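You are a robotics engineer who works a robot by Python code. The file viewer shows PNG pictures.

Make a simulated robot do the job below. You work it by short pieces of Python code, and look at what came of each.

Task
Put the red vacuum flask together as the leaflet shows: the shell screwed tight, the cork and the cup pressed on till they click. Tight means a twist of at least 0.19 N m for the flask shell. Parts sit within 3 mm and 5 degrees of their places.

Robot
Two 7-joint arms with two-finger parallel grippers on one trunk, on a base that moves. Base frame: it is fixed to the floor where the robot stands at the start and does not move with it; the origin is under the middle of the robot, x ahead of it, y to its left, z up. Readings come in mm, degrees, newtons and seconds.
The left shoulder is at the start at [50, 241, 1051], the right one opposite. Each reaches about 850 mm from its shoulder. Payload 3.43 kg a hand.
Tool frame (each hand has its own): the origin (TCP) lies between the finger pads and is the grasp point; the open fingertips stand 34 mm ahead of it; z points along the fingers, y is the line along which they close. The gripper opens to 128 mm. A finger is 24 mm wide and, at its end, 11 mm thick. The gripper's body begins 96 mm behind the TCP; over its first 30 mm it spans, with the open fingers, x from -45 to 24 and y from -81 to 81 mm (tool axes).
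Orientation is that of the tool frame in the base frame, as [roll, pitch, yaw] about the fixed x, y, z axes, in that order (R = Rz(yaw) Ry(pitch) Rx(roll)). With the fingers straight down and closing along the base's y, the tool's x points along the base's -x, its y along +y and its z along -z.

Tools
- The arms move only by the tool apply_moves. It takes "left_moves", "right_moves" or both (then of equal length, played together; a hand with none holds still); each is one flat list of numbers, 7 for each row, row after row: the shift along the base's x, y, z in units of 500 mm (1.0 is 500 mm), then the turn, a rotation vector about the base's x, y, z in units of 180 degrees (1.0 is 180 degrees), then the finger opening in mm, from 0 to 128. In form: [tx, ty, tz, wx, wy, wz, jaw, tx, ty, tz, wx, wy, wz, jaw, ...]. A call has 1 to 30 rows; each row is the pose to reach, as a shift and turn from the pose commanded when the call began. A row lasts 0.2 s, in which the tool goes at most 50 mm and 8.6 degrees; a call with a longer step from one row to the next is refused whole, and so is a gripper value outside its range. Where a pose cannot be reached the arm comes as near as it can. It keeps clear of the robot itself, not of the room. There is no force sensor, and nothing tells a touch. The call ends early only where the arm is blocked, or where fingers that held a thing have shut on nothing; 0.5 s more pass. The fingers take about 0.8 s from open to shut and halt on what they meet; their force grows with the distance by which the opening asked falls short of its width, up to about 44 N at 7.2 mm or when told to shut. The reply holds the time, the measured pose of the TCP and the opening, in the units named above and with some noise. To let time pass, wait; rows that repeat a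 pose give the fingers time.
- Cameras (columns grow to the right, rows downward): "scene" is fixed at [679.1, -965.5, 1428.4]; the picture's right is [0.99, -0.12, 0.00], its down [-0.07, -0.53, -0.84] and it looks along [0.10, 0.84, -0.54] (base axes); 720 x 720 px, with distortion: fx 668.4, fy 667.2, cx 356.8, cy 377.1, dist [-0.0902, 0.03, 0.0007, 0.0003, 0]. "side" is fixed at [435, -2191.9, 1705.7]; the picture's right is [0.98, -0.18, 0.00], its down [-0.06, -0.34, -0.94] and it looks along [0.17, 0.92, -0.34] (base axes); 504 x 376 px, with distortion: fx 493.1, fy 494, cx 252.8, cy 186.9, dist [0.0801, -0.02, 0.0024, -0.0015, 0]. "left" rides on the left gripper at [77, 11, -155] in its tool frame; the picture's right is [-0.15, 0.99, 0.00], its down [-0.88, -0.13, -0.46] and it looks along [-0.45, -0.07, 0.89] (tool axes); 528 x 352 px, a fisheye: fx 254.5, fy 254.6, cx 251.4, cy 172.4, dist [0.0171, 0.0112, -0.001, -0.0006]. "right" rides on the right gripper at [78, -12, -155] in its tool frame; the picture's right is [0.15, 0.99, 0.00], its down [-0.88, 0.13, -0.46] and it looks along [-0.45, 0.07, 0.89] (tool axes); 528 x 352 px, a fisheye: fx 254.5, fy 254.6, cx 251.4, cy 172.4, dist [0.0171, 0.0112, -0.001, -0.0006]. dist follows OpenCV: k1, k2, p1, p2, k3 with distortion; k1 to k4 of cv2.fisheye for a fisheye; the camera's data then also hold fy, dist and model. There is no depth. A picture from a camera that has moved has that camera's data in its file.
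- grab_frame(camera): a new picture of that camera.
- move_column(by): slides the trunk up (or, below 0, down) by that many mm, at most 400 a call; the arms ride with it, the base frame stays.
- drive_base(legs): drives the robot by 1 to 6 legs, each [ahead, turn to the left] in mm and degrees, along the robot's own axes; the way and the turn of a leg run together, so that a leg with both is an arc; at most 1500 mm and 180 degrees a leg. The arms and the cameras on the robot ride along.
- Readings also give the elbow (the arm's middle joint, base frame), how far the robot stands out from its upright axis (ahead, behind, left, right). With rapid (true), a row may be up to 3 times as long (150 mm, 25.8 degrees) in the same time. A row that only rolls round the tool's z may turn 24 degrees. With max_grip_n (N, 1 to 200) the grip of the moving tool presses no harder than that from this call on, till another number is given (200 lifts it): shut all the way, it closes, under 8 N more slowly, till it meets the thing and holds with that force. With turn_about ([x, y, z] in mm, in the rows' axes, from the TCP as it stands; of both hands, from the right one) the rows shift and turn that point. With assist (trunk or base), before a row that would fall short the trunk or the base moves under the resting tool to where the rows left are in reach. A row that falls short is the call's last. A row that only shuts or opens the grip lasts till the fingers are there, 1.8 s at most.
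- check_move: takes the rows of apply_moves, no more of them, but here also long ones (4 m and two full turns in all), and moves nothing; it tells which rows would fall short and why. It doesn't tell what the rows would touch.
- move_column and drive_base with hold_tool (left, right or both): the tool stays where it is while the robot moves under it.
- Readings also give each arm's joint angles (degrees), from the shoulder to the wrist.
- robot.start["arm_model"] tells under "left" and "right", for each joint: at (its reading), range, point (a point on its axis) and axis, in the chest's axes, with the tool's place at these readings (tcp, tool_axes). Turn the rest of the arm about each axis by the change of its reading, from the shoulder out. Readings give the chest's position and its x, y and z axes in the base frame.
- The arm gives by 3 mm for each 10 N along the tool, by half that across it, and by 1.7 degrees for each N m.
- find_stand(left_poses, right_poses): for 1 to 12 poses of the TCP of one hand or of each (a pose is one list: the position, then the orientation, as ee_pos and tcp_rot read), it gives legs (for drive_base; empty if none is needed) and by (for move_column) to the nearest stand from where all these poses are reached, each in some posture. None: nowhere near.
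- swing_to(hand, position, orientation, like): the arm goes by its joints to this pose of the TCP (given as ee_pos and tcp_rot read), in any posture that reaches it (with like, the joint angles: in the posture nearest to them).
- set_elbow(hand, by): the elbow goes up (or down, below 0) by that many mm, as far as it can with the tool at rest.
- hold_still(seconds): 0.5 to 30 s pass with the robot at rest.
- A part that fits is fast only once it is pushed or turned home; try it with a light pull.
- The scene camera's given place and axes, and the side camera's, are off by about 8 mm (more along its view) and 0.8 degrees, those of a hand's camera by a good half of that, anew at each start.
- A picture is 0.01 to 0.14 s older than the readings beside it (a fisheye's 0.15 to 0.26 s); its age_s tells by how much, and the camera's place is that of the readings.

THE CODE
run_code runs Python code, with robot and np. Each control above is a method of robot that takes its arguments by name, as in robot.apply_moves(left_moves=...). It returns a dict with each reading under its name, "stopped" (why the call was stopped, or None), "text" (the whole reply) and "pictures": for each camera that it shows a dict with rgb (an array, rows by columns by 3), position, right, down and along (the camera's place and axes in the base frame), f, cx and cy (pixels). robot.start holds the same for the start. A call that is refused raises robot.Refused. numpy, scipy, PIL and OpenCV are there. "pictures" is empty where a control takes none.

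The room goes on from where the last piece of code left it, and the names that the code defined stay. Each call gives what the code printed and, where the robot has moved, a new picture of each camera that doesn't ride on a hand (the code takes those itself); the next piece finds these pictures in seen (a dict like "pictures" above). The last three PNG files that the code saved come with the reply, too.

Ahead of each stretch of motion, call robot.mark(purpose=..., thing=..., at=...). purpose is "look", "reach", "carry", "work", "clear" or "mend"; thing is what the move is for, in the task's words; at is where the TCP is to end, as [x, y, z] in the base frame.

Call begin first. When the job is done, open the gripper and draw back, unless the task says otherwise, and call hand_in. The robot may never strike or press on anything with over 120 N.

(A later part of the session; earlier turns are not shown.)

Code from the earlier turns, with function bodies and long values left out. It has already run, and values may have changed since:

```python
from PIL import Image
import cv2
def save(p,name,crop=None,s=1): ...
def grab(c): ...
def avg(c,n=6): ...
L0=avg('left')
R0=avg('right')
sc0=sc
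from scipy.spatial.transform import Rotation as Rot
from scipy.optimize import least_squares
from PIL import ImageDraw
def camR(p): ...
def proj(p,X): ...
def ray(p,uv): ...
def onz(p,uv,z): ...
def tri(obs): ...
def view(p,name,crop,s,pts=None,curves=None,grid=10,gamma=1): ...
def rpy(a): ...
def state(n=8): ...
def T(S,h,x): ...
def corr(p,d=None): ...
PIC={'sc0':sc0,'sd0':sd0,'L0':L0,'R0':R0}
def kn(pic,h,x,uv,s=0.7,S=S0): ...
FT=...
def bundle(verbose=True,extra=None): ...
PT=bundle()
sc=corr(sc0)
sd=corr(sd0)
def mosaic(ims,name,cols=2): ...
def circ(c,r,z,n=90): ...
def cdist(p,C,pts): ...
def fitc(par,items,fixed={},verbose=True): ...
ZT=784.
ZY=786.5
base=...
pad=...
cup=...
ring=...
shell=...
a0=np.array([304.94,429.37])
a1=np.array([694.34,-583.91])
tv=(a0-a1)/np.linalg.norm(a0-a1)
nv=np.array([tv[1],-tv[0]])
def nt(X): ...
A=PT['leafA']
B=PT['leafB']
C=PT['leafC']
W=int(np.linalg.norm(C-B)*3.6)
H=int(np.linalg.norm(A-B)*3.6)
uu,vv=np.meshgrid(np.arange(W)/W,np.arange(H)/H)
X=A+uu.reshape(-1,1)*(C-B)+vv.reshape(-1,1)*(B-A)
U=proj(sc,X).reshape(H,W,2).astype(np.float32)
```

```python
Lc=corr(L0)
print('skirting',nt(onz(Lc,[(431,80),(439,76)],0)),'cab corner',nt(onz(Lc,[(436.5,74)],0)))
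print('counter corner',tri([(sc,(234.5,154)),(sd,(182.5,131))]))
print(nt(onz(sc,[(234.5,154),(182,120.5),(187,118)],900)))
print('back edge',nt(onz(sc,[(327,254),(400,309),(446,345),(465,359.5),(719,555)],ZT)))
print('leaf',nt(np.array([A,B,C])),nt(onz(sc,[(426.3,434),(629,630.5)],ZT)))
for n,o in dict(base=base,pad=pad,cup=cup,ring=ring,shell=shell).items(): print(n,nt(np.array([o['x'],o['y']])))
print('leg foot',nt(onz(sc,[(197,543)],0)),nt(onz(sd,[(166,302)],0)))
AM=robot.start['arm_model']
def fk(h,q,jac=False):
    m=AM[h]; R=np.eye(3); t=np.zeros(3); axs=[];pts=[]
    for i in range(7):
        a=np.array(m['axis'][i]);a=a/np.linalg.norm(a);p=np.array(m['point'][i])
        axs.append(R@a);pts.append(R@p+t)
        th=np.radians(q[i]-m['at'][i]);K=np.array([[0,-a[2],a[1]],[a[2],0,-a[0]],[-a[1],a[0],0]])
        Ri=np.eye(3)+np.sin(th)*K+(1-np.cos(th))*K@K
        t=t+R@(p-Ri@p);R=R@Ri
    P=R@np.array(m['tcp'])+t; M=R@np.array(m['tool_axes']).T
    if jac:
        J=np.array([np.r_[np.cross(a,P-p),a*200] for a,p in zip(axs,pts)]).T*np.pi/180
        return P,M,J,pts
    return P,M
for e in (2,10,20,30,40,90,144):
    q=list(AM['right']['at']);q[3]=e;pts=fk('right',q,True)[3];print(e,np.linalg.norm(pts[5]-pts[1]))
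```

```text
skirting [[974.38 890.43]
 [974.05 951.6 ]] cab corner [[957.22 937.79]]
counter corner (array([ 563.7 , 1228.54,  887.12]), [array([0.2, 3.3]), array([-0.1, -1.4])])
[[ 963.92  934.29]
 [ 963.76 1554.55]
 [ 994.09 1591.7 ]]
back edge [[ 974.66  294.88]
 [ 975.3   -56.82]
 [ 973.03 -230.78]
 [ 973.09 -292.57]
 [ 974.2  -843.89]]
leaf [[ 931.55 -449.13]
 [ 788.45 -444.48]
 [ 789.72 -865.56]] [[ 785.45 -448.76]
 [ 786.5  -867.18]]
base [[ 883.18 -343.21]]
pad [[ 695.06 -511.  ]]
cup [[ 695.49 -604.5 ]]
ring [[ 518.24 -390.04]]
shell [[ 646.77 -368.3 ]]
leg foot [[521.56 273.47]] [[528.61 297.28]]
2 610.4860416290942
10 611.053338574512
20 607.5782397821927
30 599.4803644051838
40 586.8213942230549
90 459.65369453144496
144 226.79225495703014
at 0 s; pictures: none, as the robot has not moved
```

```python
Rc=corr(R0)
X,e=tri([(sc,(194,520)),(sd,(165,293)),(Rc,(368,87))]);print(X,e,nt(X))
print('apron',nt(onz(Rc,[(415,104),(280,126)],700)))
print('hip',tri([(sd,(43.5,274.5))]*1+[(dict(sd,position=sd['position']),(43.5,274.6))])[0] if False else '')
def ony(p,uv,y):
    v=ray(p,uv);t=(y-p['position'][1])/v[:,1];return p['position']+v*t[:,None]
print(ony(sd,[(43.5,274.5),(107.5,315.5),(66,375),(89,372)],-200),ony(sd,[(103,205),(95,224),(79,228)],0))
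RNG=np.array(AM['right']['range'])
def ik(P,M,q0,h='right',it=80):
    q=np.array(q0,float);mid=RNG.mean(1);half=(RNG[:,1]-RNG[:,0])/2
    def res(q):
        p,m=fk(h,q); return np.r_[p-P,200*Rot.from_matrix(m@M.T).as_rotvec(),0.5*((q-mid)/half)**4]
    s=least_squares(res,np.clip(q,RNG[:,0]+.1,RNG[:,1]-.1),bounds=(RNG[:,0],RNG[:,1]),max_nfev=it)
    return s.x,np.linalg.norm(s.fun[:6])
def down(yaw): return rpy([180,0,yaw])
poses=dict(pad=(832,-228,822,140),base=(947,-4,830,160),base2=(908,-8,830,160),liner=(736,-378,1010,130),ring=(624,-178,822,130),ringup=(640,-178,930,130),shell=(736,-112,1015,160),shellup=(780,-90,1245,160),high=(947,-4,1250,160),high2=(908,-8,1250,160),cork=(738,-264,835,140),cup=(866,-315,840,140))
for n_,t_,hd in [(310,0,21),(330,20,21),(310,-20,35)]:
    c=np.r_[n_*nv+t_*tv,1051+170];Rz=Rot.from_euler('z',hd,degrees=True)
    print(n_,t_,hd,c)
    for k,(x,y,z,yw) in poses.items():
        q,e=ik(Rz.inv().apply(np.array([x,y,z])-c),(Rz.inv()*down(yw)).as_matrix(),AM['right']['at'])
        print('  ',k,np.round(q),round(e,1))
```

```text
[393.92 414.61 103.23] [array([-1.1,  3.9]), array([ 1.4, -1.3]), array([ 1.2, -0.8])] [[516.43 245.71]]
apron [[ 438.89   92.96]
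 [ 436.77 -232.83]]
hip 
[[ -96.84 -200.    627.69]
 [ 139.97 -200.    391.97]
 [ -64.82 -200.    105.16]
 [  34.36 -200.    104.02]] [[143.19   0.   844.88]
 [ 99.34   0.   753.83]
 [ 28.43   0.   739.99]]
310 0 21 [ 289.37  111.2  1221.  ]
   pad [  51.   80.  -75.   90.  -97.   67. -108.] 0.0
   base [  74.   39.  -92.   57.  -94.   74. -120.] 0.0
   base2 [  73.   46.  -92.   72.  -97.   73. -111.] 0.0
   liner [  70.  113.  -74.  100.  -83.   86. -121.] 0.0
   ring [  26.   99.  -73.  135. -121.   52.  -61.] 0.0
   ringup [ 40. 111. -64. 142. -97.  64. -73.] 0.0
   shell [ 94.  85. -88. 125. -86.  95. -98.] 0.0
   shellup [ 147.   60. -116.   95.  -61.  112. -105.] 0.0
   high [ 124.   25. -117.   34.  -64.  110. -133.] 0.0
   high2 [ 131.   34. -118.   55.  -61.  107. -122.] 0.0
   cork [  30.   98.  -65.  109.  -95.   54. -105.] 0.0
   cup [  56.   80.  -77.   73.  -89.   69. -127.] 0.0
330 20 21 [ 300.86  137.05 1221.  ]
   pad [  45.   83.  -71.   90.  -95.   65. -111.] 0.0
   base [  74.   44.  -91.   63.  -95.   73. -119.] 0.0
   base2 [  72.   51.  -91.   77.  -98.   73. -111.] 0.0
   liner [  71.  116.  -76.   98.  -82.   86. -126.] 0.0
   ring [  23.  104.  -75.  135. -122.   46.  -63.] 0.0
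   ringup [ 44. 117. -71. 142. -96.  60. -80.] 0.0
   shell [  15.   94.  -11.  127.  -84.   91. -103.] 0.0
   shellup [ 150.   65. -117.   97.  -62.  115. -106.] 0.0
   high [ 128.   31. -118.   44.  -63.  109. -130.] 0.0
   high2 [ 134.   39. -119.   61.  -62.  107. -121.] 0.0
   cork [  34.  101.  -72.  108.  -92.   51. -110.] 0.0
   cup [  47.   83.  -69.   72.  -88.   68. -131.] 0.0
310 -20 35 [ 296.54   92.53 1221.  ]
   pad [  36.  101.  -77.  101.  -87.   48. -105.] 0.0
   base [  68.   63.  -87.   77.  -96.   72. -110.] 0.0
   base2 [  65.   68.  -85.   89.  -99.   71. -103.] 0.0
   liner [  71.  137.  -83.  106.  -78.   80. -127.] 0.0
   ring [  36.  113. -102.  141. -137.   39.  -46.] 0.0
   ringup [  90.  136. -106.  144.  -99.   82.  -86.] 17.1
   shell [  48.  116.  -51.  136.  -78.   78. -100.] 0.0
   shellup [ 170.   70. -136.  104.  -60.  115.  -95.] 39.5
   high [ 138.   50. -122.   61.  -68.  111. -118.] 0.0
   high2 [ 143.   55. -121.   74.  -67.  112. -110.] 0.0
   cork [  58.  117. -104.  116.  -96.   46. -105.] 0.0
   cup [  41.  102.  -83.   84.  -73.   52. -128.] 0.0
at 0 s; pictures: none, as the robot has not moved
```

```python
robot.mark(purpose='reach',thing='flask parts on the table',at=[732,127,1243])
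r=robot.move_column(by=170);print(r['text'])
r=robot.drive_base(legs=[[40,21],[270,0]]);print(r['text'])
LAST=r
```

```text
time_s: 2.7
left_ee_pos: [484.2, 230.6, 1193.4]
left_tcp_rot: [-180.0, 0.0, -179.9]
left_finger_gap: 128.1
left_joint angles: [106.6, 38.8, -76.2, 83.6, -78.8, 115.1, -131.0]
left_elbow: [293.5, 420.0, 1295.0]
right_ee_pos: [418.7, -136.1, 1242.9]
right_tcp_rot: [-180.0, 0.0, 179.9]
right_finger_gap: 128.0
right_joint angles: [115.1, 29.9, -76.1, 89.6, -66.3, 115.1, -112.2]
right_elbow: [298.1, -377.0, 1346.0]
trunk travel left (down, up): [-393.0, 8.0]
robot x, y, heading: [2.4, -0.5, -0.3]
stands out: [532.0, 280.0, 489.0, 447.0]
chest position: [0.3, -1.0, 1221.9]
chest axes: [[1.0, 0.0, -0.0002], [0.0, 1.0, 0.0], [0.0002, 0.0, 1.0]]
time_s: 9.9
left_ee_pos: [592.7, 461.6, 1192.8]
left_tcp_rot: [180.0, 0.1, -159.2]
left_finger_gap: 128.1
left_joint angles: [106.6, 38.7, -76.2, 83.4, -78.8, 115.2, -131.1]
left_elbow: [343.2, 570.7, 1298.0]
right_ee_pos: [661.1, 96.2, 1242.1]
right_tcp_rot: [-180.0, 0.0, -159.3]
right_finger_gap: 128.0
right_joint angles: [115.0, 29.9, -76.1, 89.6, -66.3, 115.2, -112.2]
right_elbow: [636.4, -169.3, 1344.8]
trunk travel left (down, up): [-393.0, 8.0]
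robot x, y, heading: [223.1, 76.0, 20.7]
stands out: [533.0, 280.0, 489.0, 447.0]
chest position: [220.9, 76.2, 1221.9]
chest axes: [[0.9346, 0.3557, 0.0], [-0.3557, 0.9346, 0.0], [0.0, 0.0, 1.0]]
stopped in leg 2: the robot was blocked (the scanner: something stands in the base's way); the commanded pose is now the measured one
at 10 s; pictures: scene, side
```

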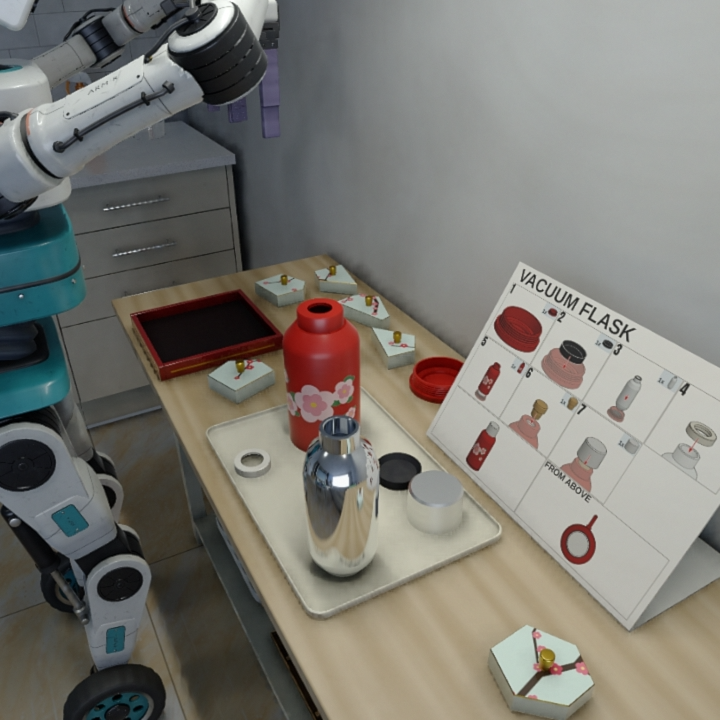

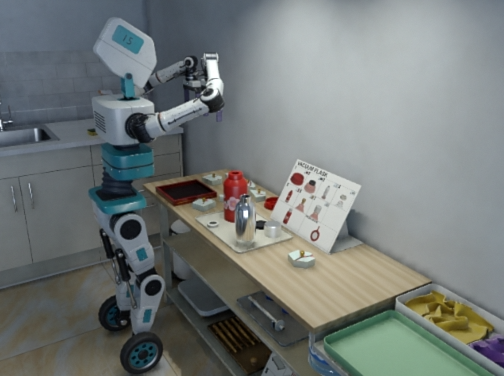

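```python
def shot(c,key=None,n=6):
    p=avg(c,n);p['name']=c
    if key: PIC[key]=p
    return corr(p)
def getS(r): return {h:(np.array(r[h+'_ee_pos'],float),rpy(r[h+'_tcp_rot']),r[h+'_finger_gap']) for h in ['left','right']}
S1=getS(LAST)
R1=shot('right','R1');L1=shot('left','L1');sc1=shot('scene','sc1')
view(R1,'a.png',(0,0,528,352),2.8,grid=20)
view(L1,'b.png',(0,0,528,352),2.8,grid=20)
def topmap(p,z,n0=420,n1=1000,t0=-900,t1=0,s=1.5):
    tt,nn=np.meshgrid(np.arange(t1,t0,-1/s),np.arange(n1,n0,-1/s))
    X=np.c_[nn.reshape(-1,1)*nv+tt.reshape(-1,1)*tv,np.full(nn.size,z)]
    U=proj(p,X).reshape(*nn.shape,2).astype(np.float32)
    im=Image.fromarray(cv2.remap(p['rgb'],U[...,0],U[...,1],cv2.INTER_CUBIC));d=ImageDraw.Draw(im)
    for n in range(500,n1,100):
        for t in range(t0+100,t1,100):
            x,y=(t1-t)*s,(n1-n)*s;d.ellipse([x-2,y-2,x+2,y+2],fill='cyan');d.text((x+3,y),f'{n},{t}',fill='blue')
    return im
topmap(sc,ZT).save('c.png')
```

```text
at 10 s; pictures: a.png, b.png, c.png
```

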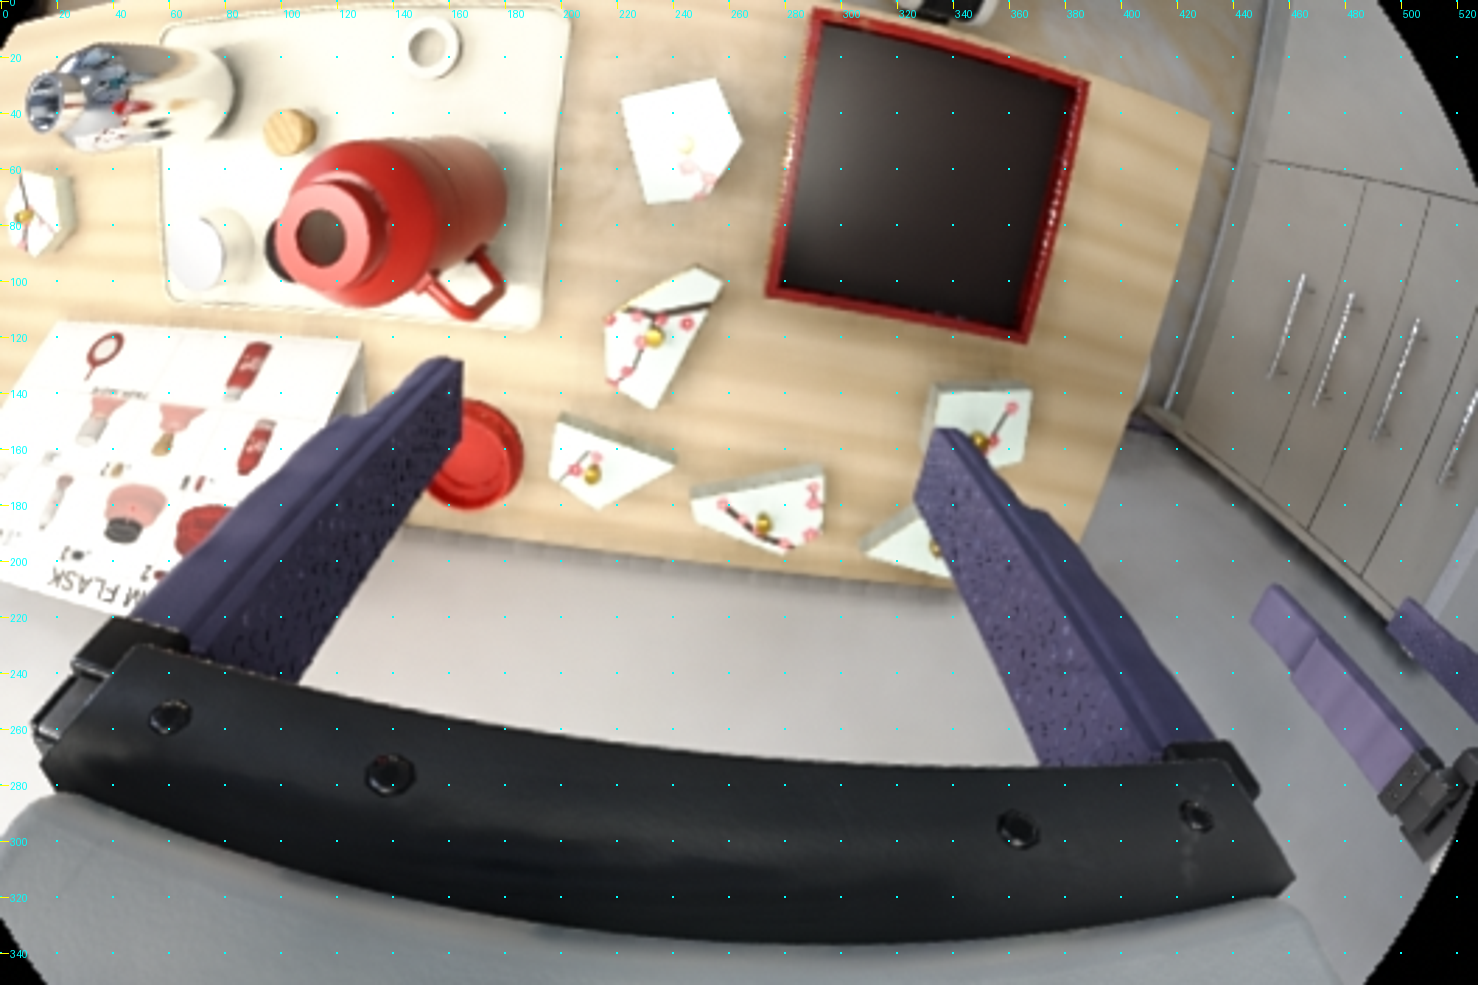

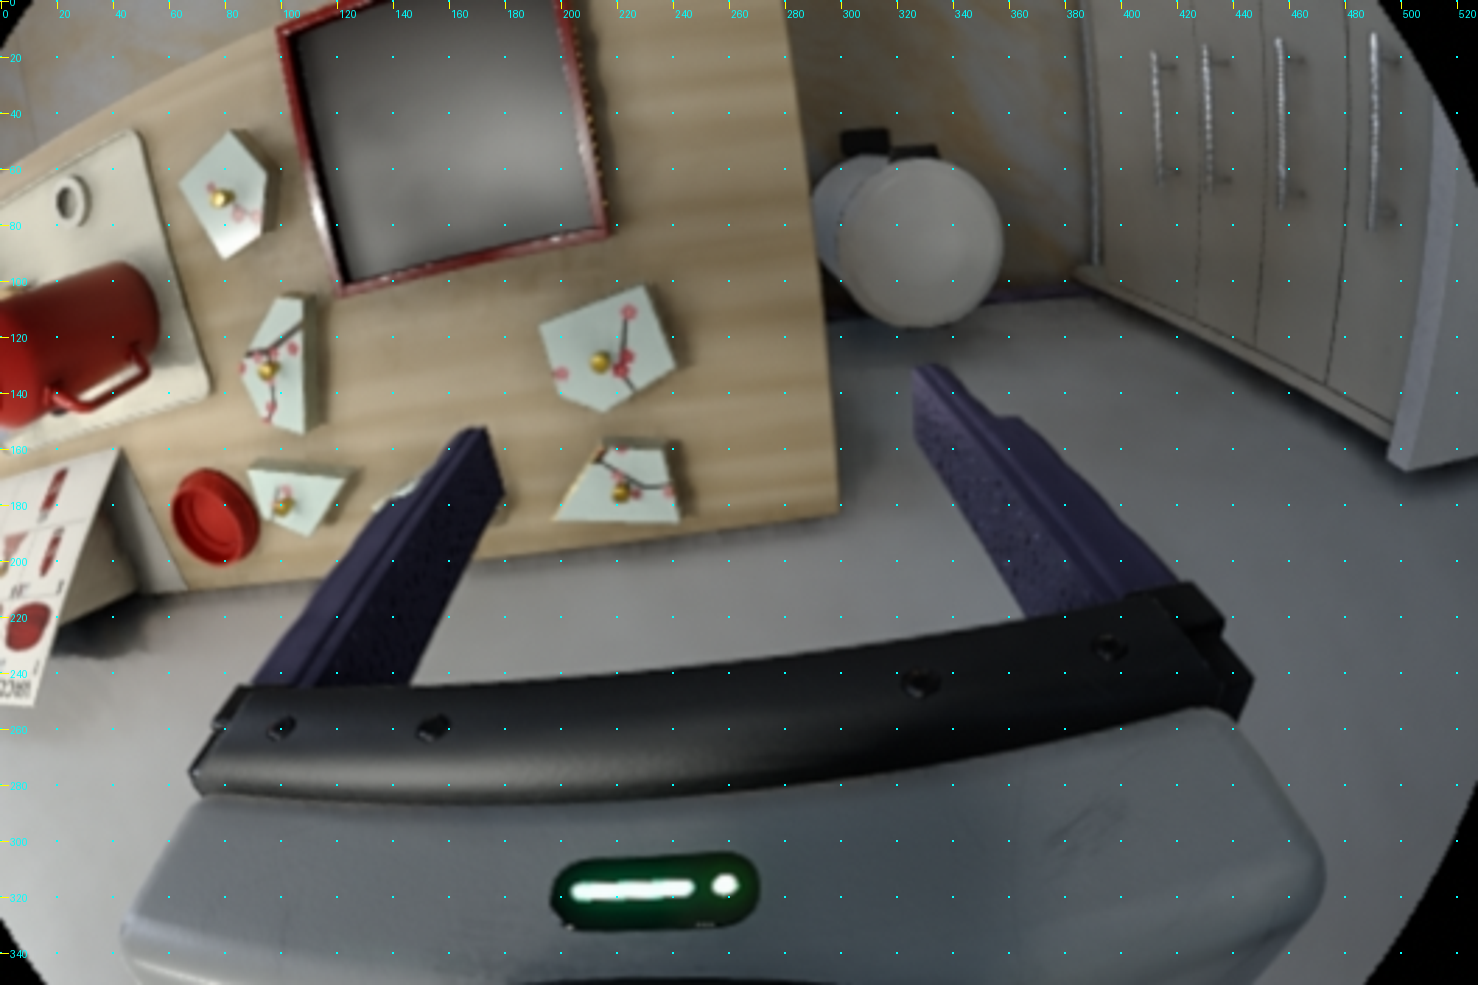

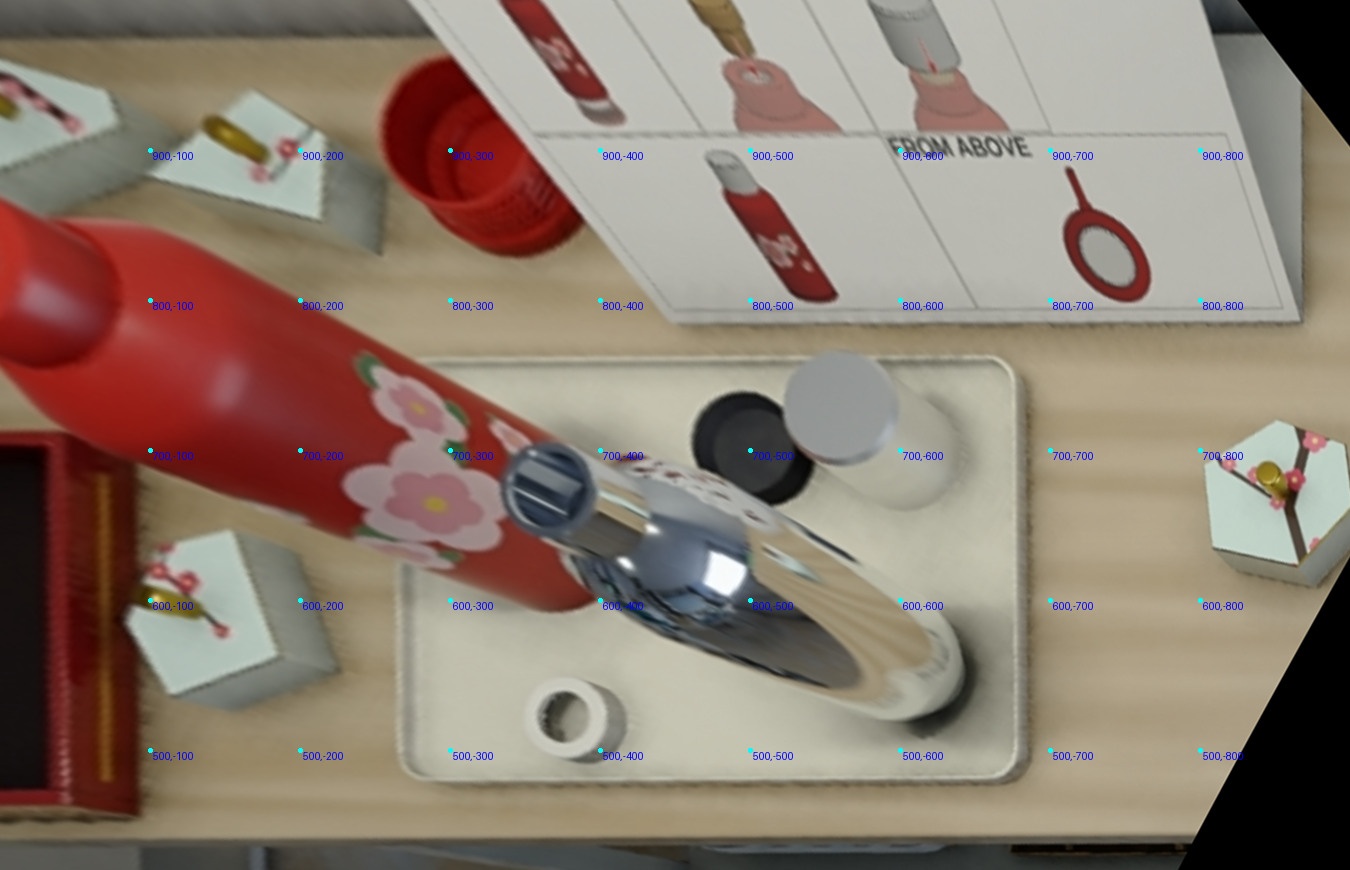

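```python
allp=np.array(list(PT.values()))
view(R1,'a.png',(190,0,440,215),6,gamma=2,pts=proj(R1,allp))
view(L1,'b.png',(0,0,310,215),5,pts=proj(L1,allp))
view(R1,'c.png',(0,0,210,190),7,gamma=2,pts=proj(R1,allp))
```

```text
at 10 s; pictures: a.png, b.png, c.png
```

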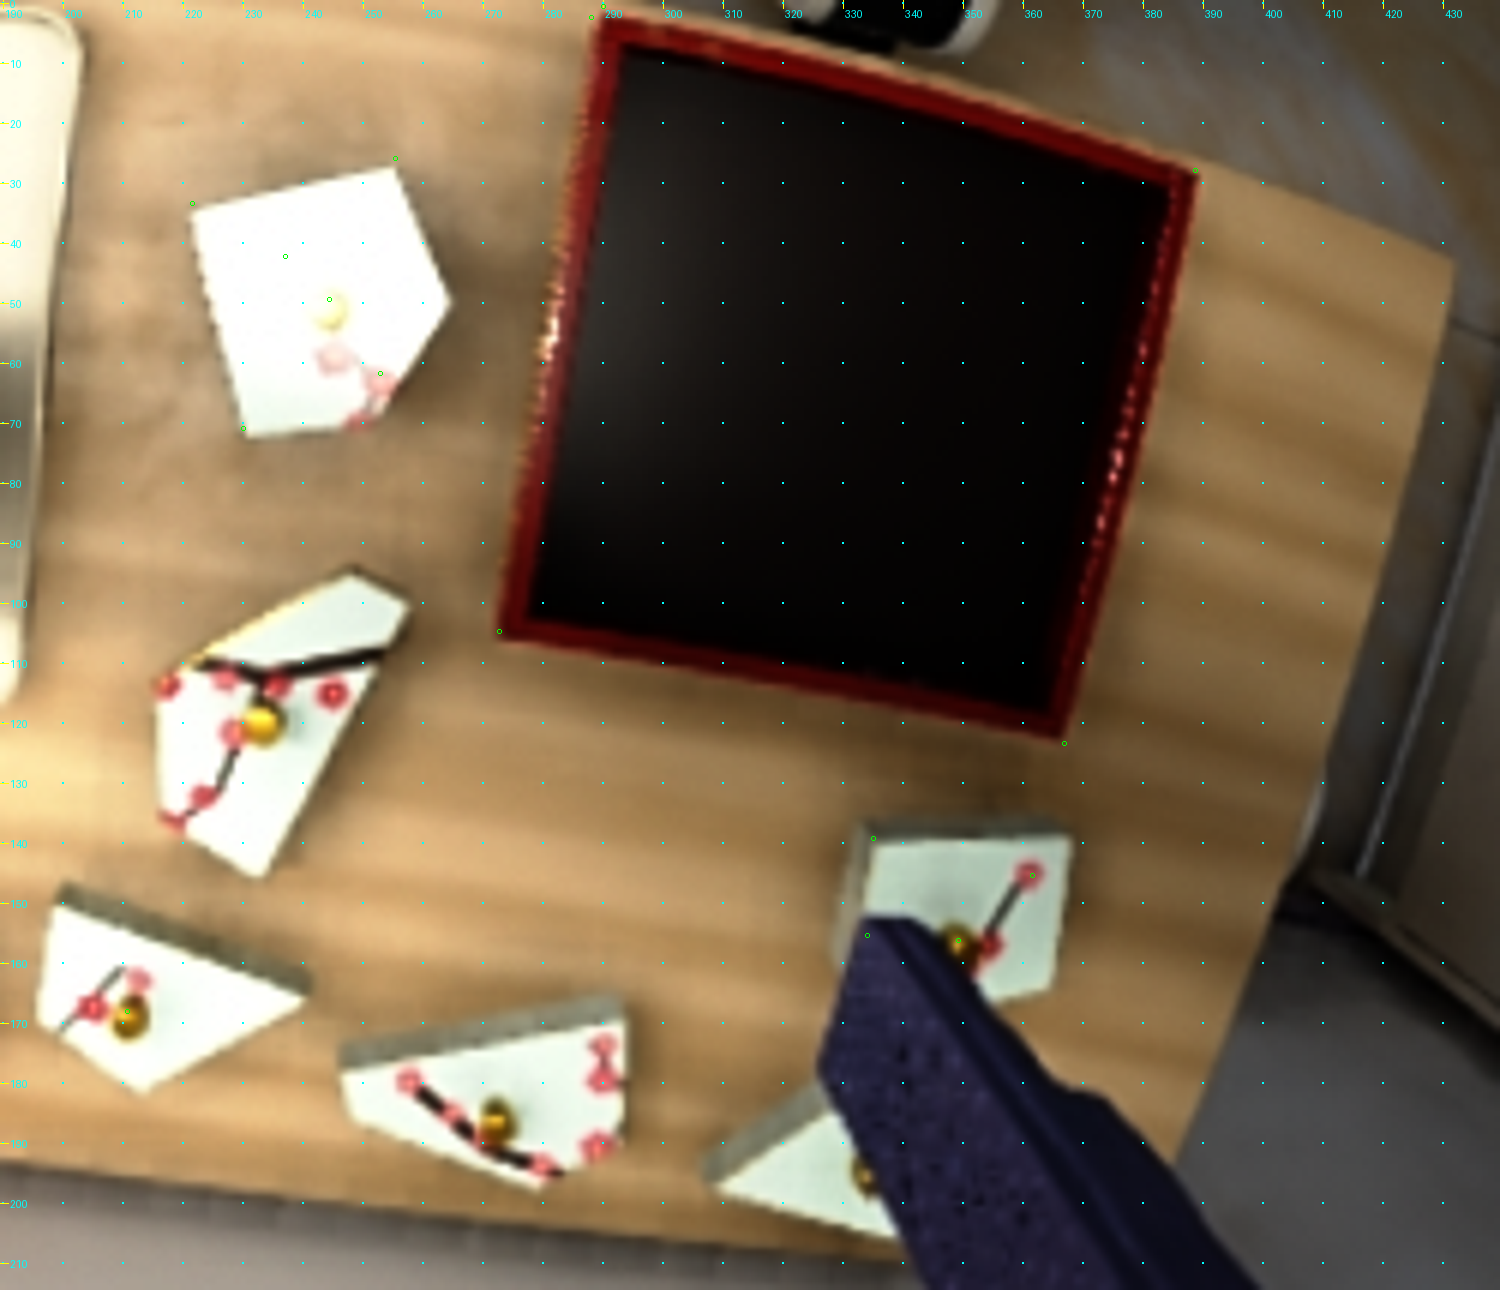

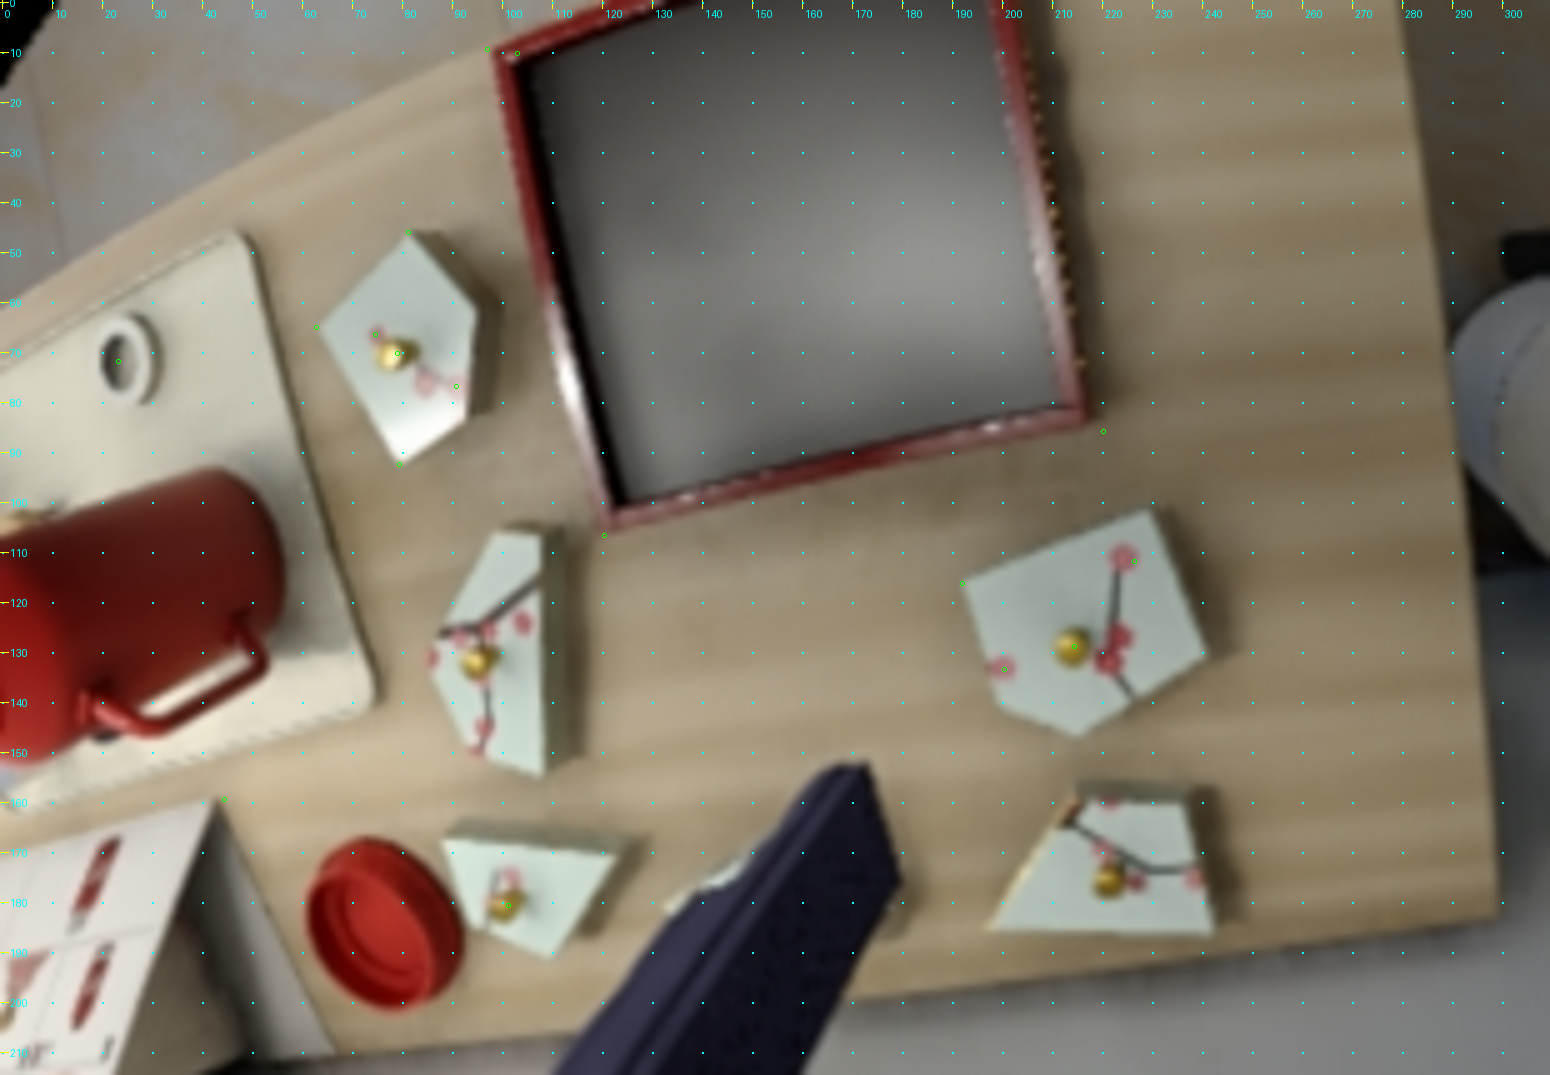

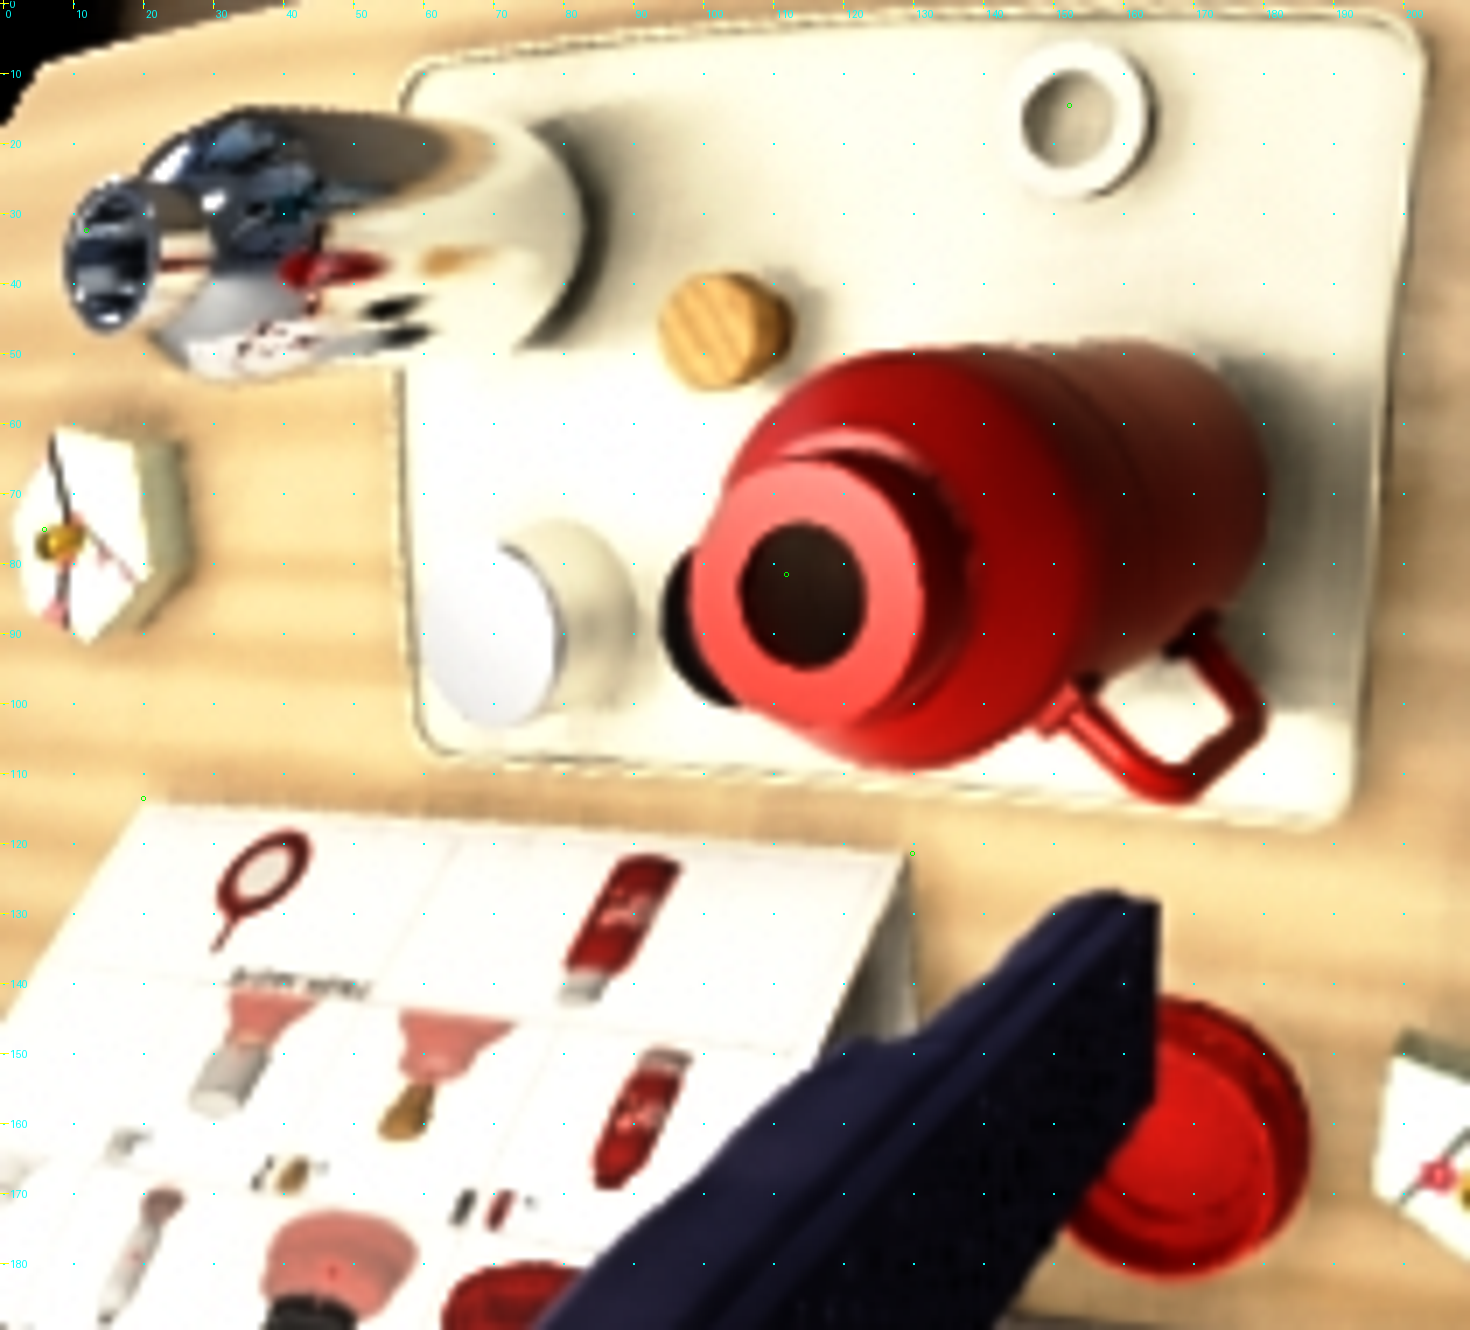

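```python
def add(pic,d):
    for k,v in d.items(): FT.setdefault(k,{})[pic]=v
add('R1',dict(ring=(152.2,16.6),trayA=(389.2,28.5),trayB=(289.8,1.3),trayC=(366.5,122.9),trayD=(272.4,106),knob1=(244.6,51),fl2=(252.9,63.2),p1a=(221.4,35),p1b=(230.5,72.5),p1c=(255.3,27.2),knob2=(349,156.6),fl3=(361,145.2),p2a=(334.7,139.5),shell=(114,84.6),liner=(15.3,36),knob3=(211,168.8),knob4=(8,76.8),leafB=(128.7,121.2),leafC=(20,114),
  f3a=(205,167.3),f3b=(212.5,162.8),p3a=(198.5,150.3),p3b=(240.8,166),knob5=(272.2,186.3),f5a=(257.7,179.6),f5b=(289,190.7),f6a=(244.8,115),knob6=(233.3,119.8),f6b=(223.5,132.2),p7a=(308.3,197),corktop=(101,46.8)))
add('L1',dict(ring=(23,72),trayB=(97.6,9.2),trayC=(216.8,83.8),trayD=(119.8,106),knob1=(78.5,70.4),fl1=(74.6,66.3),p1a=(63.2,65.2),p1b=(79.4,92.4),p1c=(81.4,45.9),knob2=(214,128.8),fl3=(224,111),fl4=(199.8,133),p2a=(191.8,116),knob3=(100.5,180),leafB=(42.5,159.3),p3a=(87.7,167.2),p3b=(122.8,170.6),f6a=(104,124.2),knob6=(95.3,131.4),f6b=(96.4,144.8),p7a=(197,185.6),knob7=(221.2,175.2)))
add('sc0',dict(f3a=(403.5,345),f3b=(391,342.6),p3a=(388,356),p3b=(371.3,327),knob5=(368.2,300.3),f5a=(374.2,313.2),p7a=(356.5,283.6),knob7=(332,270)))
add('R0',dict(f6a=(339.8,253),knob6=(330.6,261.3),f6b=(322,270),corktop=(170.2,238)))
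add('L0',dict(corktop=(69.5,248.5)))
PT=bundle()
```

```text
code6:68: RuntimeWarning: invalid value encountered in sqrt
  C=np.linalg.inv(s.jac.T@s.jac); sg=np.sqrt(np.diag(C))
scene [10.67 -1.23 11.89  0.09  0.35 -0.48] [2.07 1.91 2.28 0.1  0.11 0.12]
side [ 3.49  1.23 -7.09  0.06 -0.1  -0.08] [4.82 4.76 6.89 0.12 0.12 0.2 ]
left [ 2.28 -0.92 -6.73 -0.17 -0.13  0.22] [0.58 0.6  0.74 0.13 0.11 0.06]
right [ 2.35 -1.82 13.03  0.22 -0.21 -0.04] [0.6  0.48 0.7  0.1  0.12 0.05]
kn R0 [333.2 152.3] [-0.62 -0.9 ]
kn R0 [325.5 178. ] [-1.1   0.48]
kn sc0 [ 76. 331.] [ 0.91 -1.73]
kn sc0 [178.8 227. ] [-1.3  -0.01]
ring R0 [0.37 0.96]
trayB sc0 [ 1.   -0.23]
p2a R0 [ 1.36 -0.19]
ring [ 624.24 -178.21  795.11] [0.88 0.98 1.04]
trayA [372.19 302.65 811.06] [0.77 0.81 1.36]
trayB [459.22  80.65 809.86] [0.73 0.67 0.96]
trayBb [458.31  79.75 783.11] [0.85 1.56 1.62]
trayC [594.43 390.   809.76] [1.06 1.08 1.29]
trayD [681.83 167.76 808.48] [0.98 0.87 1.09]
knob1 [604.18  51.01 819.43] [0.85 0.87 1.  ]
fl1 [597.42  29.21 808.82] [0.9  1.01 1.06]
fl2 [619.11  80.45 809.03] [0.85 0.79 1.  ]
p1a [596.66  -9.73 808.39] [0.86 0.89 1.1 ]
p1b [661.42  46.81 808.48] [0.88 0.82 0.96]
p1c [546.98  45.67 808.47] [0.8  0.8  0.98]
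knob2 [690.29 401.86 820.03] [1.04 0.94 1.19]
fl3 [649.28 415.93 809.75] [1.06 1.08 1.36]
fl4 [711.08 370.88 808.44] [1.18 1.01 1.33]
p2a [674.77 346.15 808.76] [1.04 0.9  1.25]
shell [ 738.23 -111.67 1001.76] [0.86 1.09 1.03]
liner [ 738.53 -378.18  989.95] [1.   1.57 1.23]
knob3 [891.2  113.05 819.96] [1.25 1.26 1.38]
knob4 [ 927.34 -573.1   817.35] [1.54 1.89 1.95]
leafA [1030.72  -92.57 1046.53] [ 7.05 18.17  7.77]
leafB [ 895.28 -137.71  781.32] [1.29 1.45 1.45]
leafC [1047.62 -529.22  780.9 ] [1.88 2.01 2.21]
f3a [901.78  99.38 808.13] [1.37 1.57 1.71]
f3b [880.39 110.85 808.56] [1.33 1.55 1.69]
p3a [867.11  64.93 807.67] [1.22 1.25 1.38]
p3b [852.98 177.62 808.05] [1.23 1.21 1.4 ]
knob5 [860.27 273.75 818.83] [1.4  1.88 1.89]
f5a [866.76 234.29 808.41] [1.39 1.78 1.85]
f5b [ 667.17  133.34 1228.95] [nan nan nan]
f6a [733.17 123.23 808.05] [1.24 1.01 1.67]
knob6 [752.61 103.77 818.28] [1.32 1.04 1.74]
f6b [794.41  98.58 807.99] [1.42 1.07 1.77]
p7a [848.56 382.3  808.25] [1.39 1.36 1.59]
corktop [ 737.86 -266.28  811.15] [1.73 1.51 2.25]
knob7 [800.47 437.24 820.03] [1.38 1.36 1.6 ]
at 10 s; pictures: none, as the robot has not moved
```

```python
del FT['f5b']
ZT=782.5
sc=corr(sc0);R1=corr(R1);L1=corr(L1)
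base=fitc(dict(x=947,y=-4,r1=48,z1=812,r0=53,z0=782),[(sc,'r1','z1',[(439,356.4),(425,358.2),(417,362.3),(412.8,369),(455,358.8),(462,362),(420,380),(430,384.3),(442,385.8)]),(sc,'r0','z0',[(409,385),(413,392),(420,397.4),(430,401.6),(440,403.2)]),(R1,'r1','z1',[(167,182),(156,179),(151,174.5),(177,179)]),(R1,'r0','z0',[(168,141.7),(178,145.5),(185,155),(186.7,162)]),(L1,'r1','z1',[(60.7,184),(64,193),(75,201.3),(63,175.5)]),(L1,'r0','z0',[(75,166.8),(85,172),(92.3,187)])])
print(nt(np.array([base['x'],base['y']])), 'tray',nt(onz(R1,[(64,107.5),(120,111),(186,118),(194,100),(202.5,10),(130,2)],790)),'tile',nt(PT['p3a']))
print('handle',tri([(R1,(167.5,111.5)),(L1,(29,144.5))]),tri([(R1,(178,102)),(L1,(52,133))]))
CMD={h:[S1[h][0].copy(),S1[h][1],128.] for h in S1}
def W(n,t,z): return np.r_[n*nv+t*tv,z]
from scipy.spatial.transform import Slerp
from scipy.ndimage import gaussian_filter1d
def plan(wps,h='right',v=42,w=7.5,blend=25,acc=14,minrows=2):
    # wps: list of (pos, rot or None, jaw or None); corners are rounded, speed eased in and out
    P=[CMD[h][0]];Q=[CMD[h][1]];J=[CMD[h][2]]
    for p,q,j in wps:
        P.append(np.array(p,float));Q.append(Q[-1] if q is None else q);J.append(J[-1] if j is None else j)
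    d=[max(np.linalg.norm(P[i+1]-P[i]),np.degrees((Q[i+1]*Q[i].inv()).magnitude())*v/w,1e-3) for i in range(len(P)-1)]
    s=np.r_[0,np.cumsum(d)];Ltot=s[-1]
    n=minrows
    while True:
        k=np.arange(n);sp=np.minimum(v,np.minimum(acc*(k+.7),acc*(n-1-k+.5)))
        if sp.sum()>=Ltot:break
        n+=1
    ss=np.minimum(np.cumsum(sp)/sp.sum()*Ltot,Ltot)
    P=np.array(P);sl=Slerp(s,Rot.concatenate(Q))
    out=[]
    for x in ss:
        b=min(blend,x,Ltot-x);xs=x+np.linspace(-b,b,21)
        p=np.array([np.interp(xs,s,P[:,i]).mean() for i in range(3)])
        out.append((p,sl(x),float(np.interp(x,s,J))))
    return out
def rows(tr,h='right'):
    o=[]
    for p,q,j in tr: o+=list((p-CMD[h][0])/500)+list((q*CMD[h][1].inv()).as_rotvec()/np.pi)+[j]
    return [float(x) for x in o]
def brief(r,h='right'):
    p=np.array(r[h+'_ee_pos']);q=rpy(r[h+'_tcp_rot'])
    print('t',r['time_s'],'pos',p,'rot',r[h+'_tcp_rot'],'gap',r[h+'_finger_gap'],'| err',p-CMD[h][0],np.degrees((q*CMD[h][1].inv()).as_rotvec()),'| q',np.round(r[h+'_joint angles']),'elbow',np.round(r[h+'_elbow']),'chest',r['chest position'][2],'STOP: '+str(r['stopped']) if r['stopped'] else '')
def play(tr,h='right',**kw):
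    global LAST
    for i in range(0,len(tr),30):
        part=tr[i:i+30]
        r=robot.apply_moves(**{h+'_moves':rows(part,h)},**kw);LAST=r
        CMD[h]=[part[-1][0].copy(),part[-1][1],part[-1][2]]
        brief(r,h)
        if r['stopped']:
            print(r['text']);raise RuntimeError('stopped')
    ex=[l for l in r['text'].split('\n') if not any(l.startswith(k) for k in ['time_s','left_','right_','trunk travel','robot x','stands out','chest'])]
    if ex: print(ex)
    return r
def go(wps,h='right',kw={},**k): return play(plan(wps,h,**k),h,**kw)
def chk(wps,h='right',**k):
    tr=plan(wps,h,**k);n=len(tr)
    if n>30: tr=[tr[i] for i in np.round(np.linspace(0,n-1,30)).astype(int)]
    print(n,'rows:',robot.check_move(**{h+'_moves':rows(tr,h)})['text'])
def grip(j,h='right',**kw): return play([(CMD[h][0],CMD[h][1],j)],h,**kw)
Qb=Rot.from_rotvec(-np.radians(11)*np.r_[tv,0])*down(201)
zt=Qb.apply([0,0,1]);print(zt)
Pb=np.array([base['x'],base['y'],803.])-26*zt
print(Pb)
chk([(W(800,-300,1060),Qb,None),(Pb-70*zt,Qb,120),(Pb,Qb,120)])
chk([(W(818,-326,1245),down(180),None)])
```

```text
{'x': 950.3, 'y': 1.0, 'r1': 49.1, 'z1': 808.9, 'r0': 55.0, 'z0': 778.6} rms 0.25
[[ 887.44 -339.93]] tray [[ 756.71 -659.03]
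 [ 756.46 -470.32]
 [ 758.68 -289.99]
 [ 711.66 -273.22]
 [ 499.07 -275.64]
 [ 482.84 -454.15]] tile [[ 832.69 -250.45]]
handle (array([763.46, -21.  , 935.43]), [array([ 0.1, -0.5]), array([0. , 0.4])]) (array([768.16, -24.75, 842.6 ]), [array([-0.,  0.]), array([-0., -0.])])
[ 0.18  0.07 -0.98]
[945.68  -0.75 828.52]
16 rows: every row is in reach
9 rows: every row is in reach
at 10 s; pictures: scene, side
```

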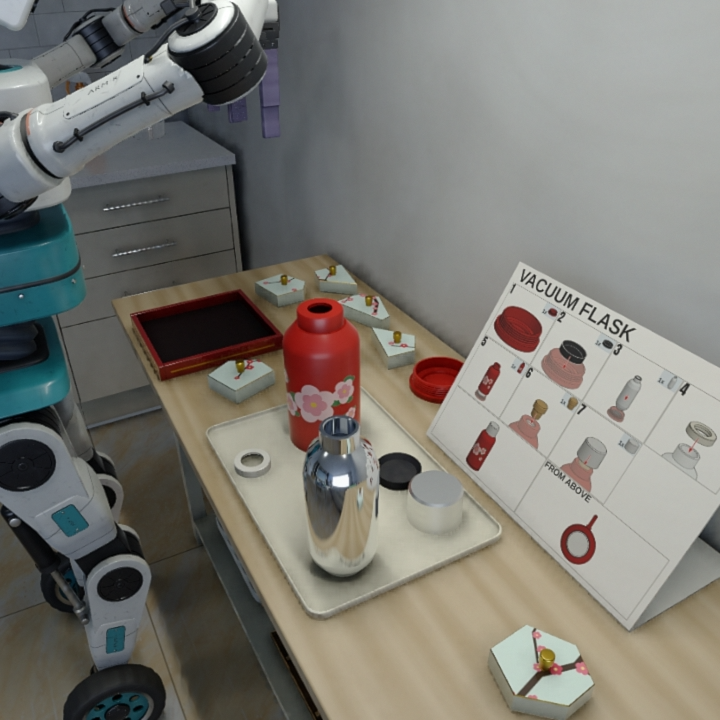

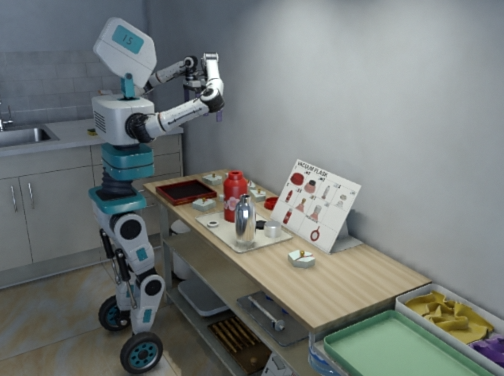

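```python
def boxpts(x,y,z,st=8):
    g=[np.linspace(a,b,max(2,int((b-a)/st)+1)) for a,b in (x,y,z)]
    P=np.array(np.meshgrid(*g,indexing='ij')).reshape(3,-1).T
    m=np.zeros(len(P),bool)
    for i,(a,b) in enumerate((x,y,z)): m|=(P[:,i]==a)|(P[:,i]==b)
    return P[m]
BODY=np.r_[boxpts((-45,24),(-81,81),(-126,-96)),boxpts((-48,33),(-95,95),(-170,-126)),boxpts((-45,45),(-45,45),(-285,-170))]
CAMB=boxpts((60,93),(-30,6),(-175,-140))
def handpts(j): return dict(fing=np.r_[boxpts((-12,12),(j/2,j/2+11),(-8,34),5),boxpts((-12,12),(-j/2-11,-j/2),(-8,34),5),boxpts((-14,14),(j/2,j/2+18),(-96,-8)),boxpts((-14,14),(-j/2-18,-j/2),(-96,-8))],body=BODY,cam=CAMB)
def cyl(c,r,z0,z1):
    def f(P):
        a=np.hypot(P[:,0]-c[0],P[:,1]-c[1])-r;b=np.maximum(z0-P[:,2],P[:,2]-z1)
        return np.minimum(np.maximum(a,b),0)+np.hypot(np.maximum(a,0),np.maximum(b,0))
    return f
def un(*fs): return lambda P:np.min([f(P) for f in fs],0)
def leaf(P):
    q=nt(P);a=np.c_[q[:,0]-786,P[:,2]-782];d=np.array([145,264.]);s=np.clip(a@d/(d@d),0,1)
    return np.hypot(np.linalg.norm(a-s[:,None]*d,axis=1),np.maximum(q[:,1]+448,0))
OB=dict(shell=un(cyl((738,-112),56,780,962),cyl((738,-112),45,780,978),cyl((738,-112),33,780,1003),cyl((765,-22),8,830,943),cyl((759,-42),12,830,950)),liner=un(cyl((738.5,-378),44,780,965),cyl((738.5,-378),22,780,991)),cup=cyl((868,-315),38,780,836),cork=cyl((738,-266),20,780,816),ring=cyl((624,-178),27,780,797),leaf=leaf,wall=lambda P:985-P[:,:2]@nv,tile3=un(cyl((885,105),48,780,809),cyl((891,113),8,780,832)),tile6=cyl((752,104),62,780,832),tile1=cyl((604,51),62,780,832))
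def clear(tr,held=None,skip=(),lim=45):
    best={}
    for i,(p,q,j) in enumerate(tr):
        H=handpts(j)
        if held is not None: H['held']=held
        for hn,hp in H.items():
            Pw=p+q.apply(hp)
            for on,f in OB.items():
                if on in skip: continue
                d=f(Pw).min()
                if d<best.get((on,hn),(lim,))[0]: best[(on,hn)]=(round(float(d)),i)
    print('clear',len(tr),best)
Cb=np.array([949.,-1.5]);Pr=np.r_[Cb-47.5*nv,832.]
Qr=down(111)
wp=[(W(800,-300,1080),down(135),60),(Pr+[0,0,75],Qr,44)]
clear(plan(wp+[(Pr,None,None),(Pr-67*nv+14*tv,None,None)],blend=60));chk(wp,blend=60)
```

```text
Traceback (most recent call last):
  File "code18", line 36, in <module>
    clear(plan(wp+[(Pr,None,None),(Pr-67*nv+14*tv,None,None)],blend=60));chk(wp,blend=60)
                                   ~~^~~~~~
ValueError: operands could not be broadcast together with shapes (3,) (2,)
at 10 s; pictures: none, as the robot has not moved
```

```python
clear(plan(wp+[(Pr,None,None),(Pr+W(-67,14,0),None,None)],blend=60));chk(wp+[(Pr,None,None),(Pr+W(-67,14,0),None,None)],blend=60)
```

```text
clear 20 {('shell', 'body'): (-18, 19), ('shell', 'fing'): (23, 19)}
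20 rows: every row is in reach
at 10 s; pictures: scene, side
```

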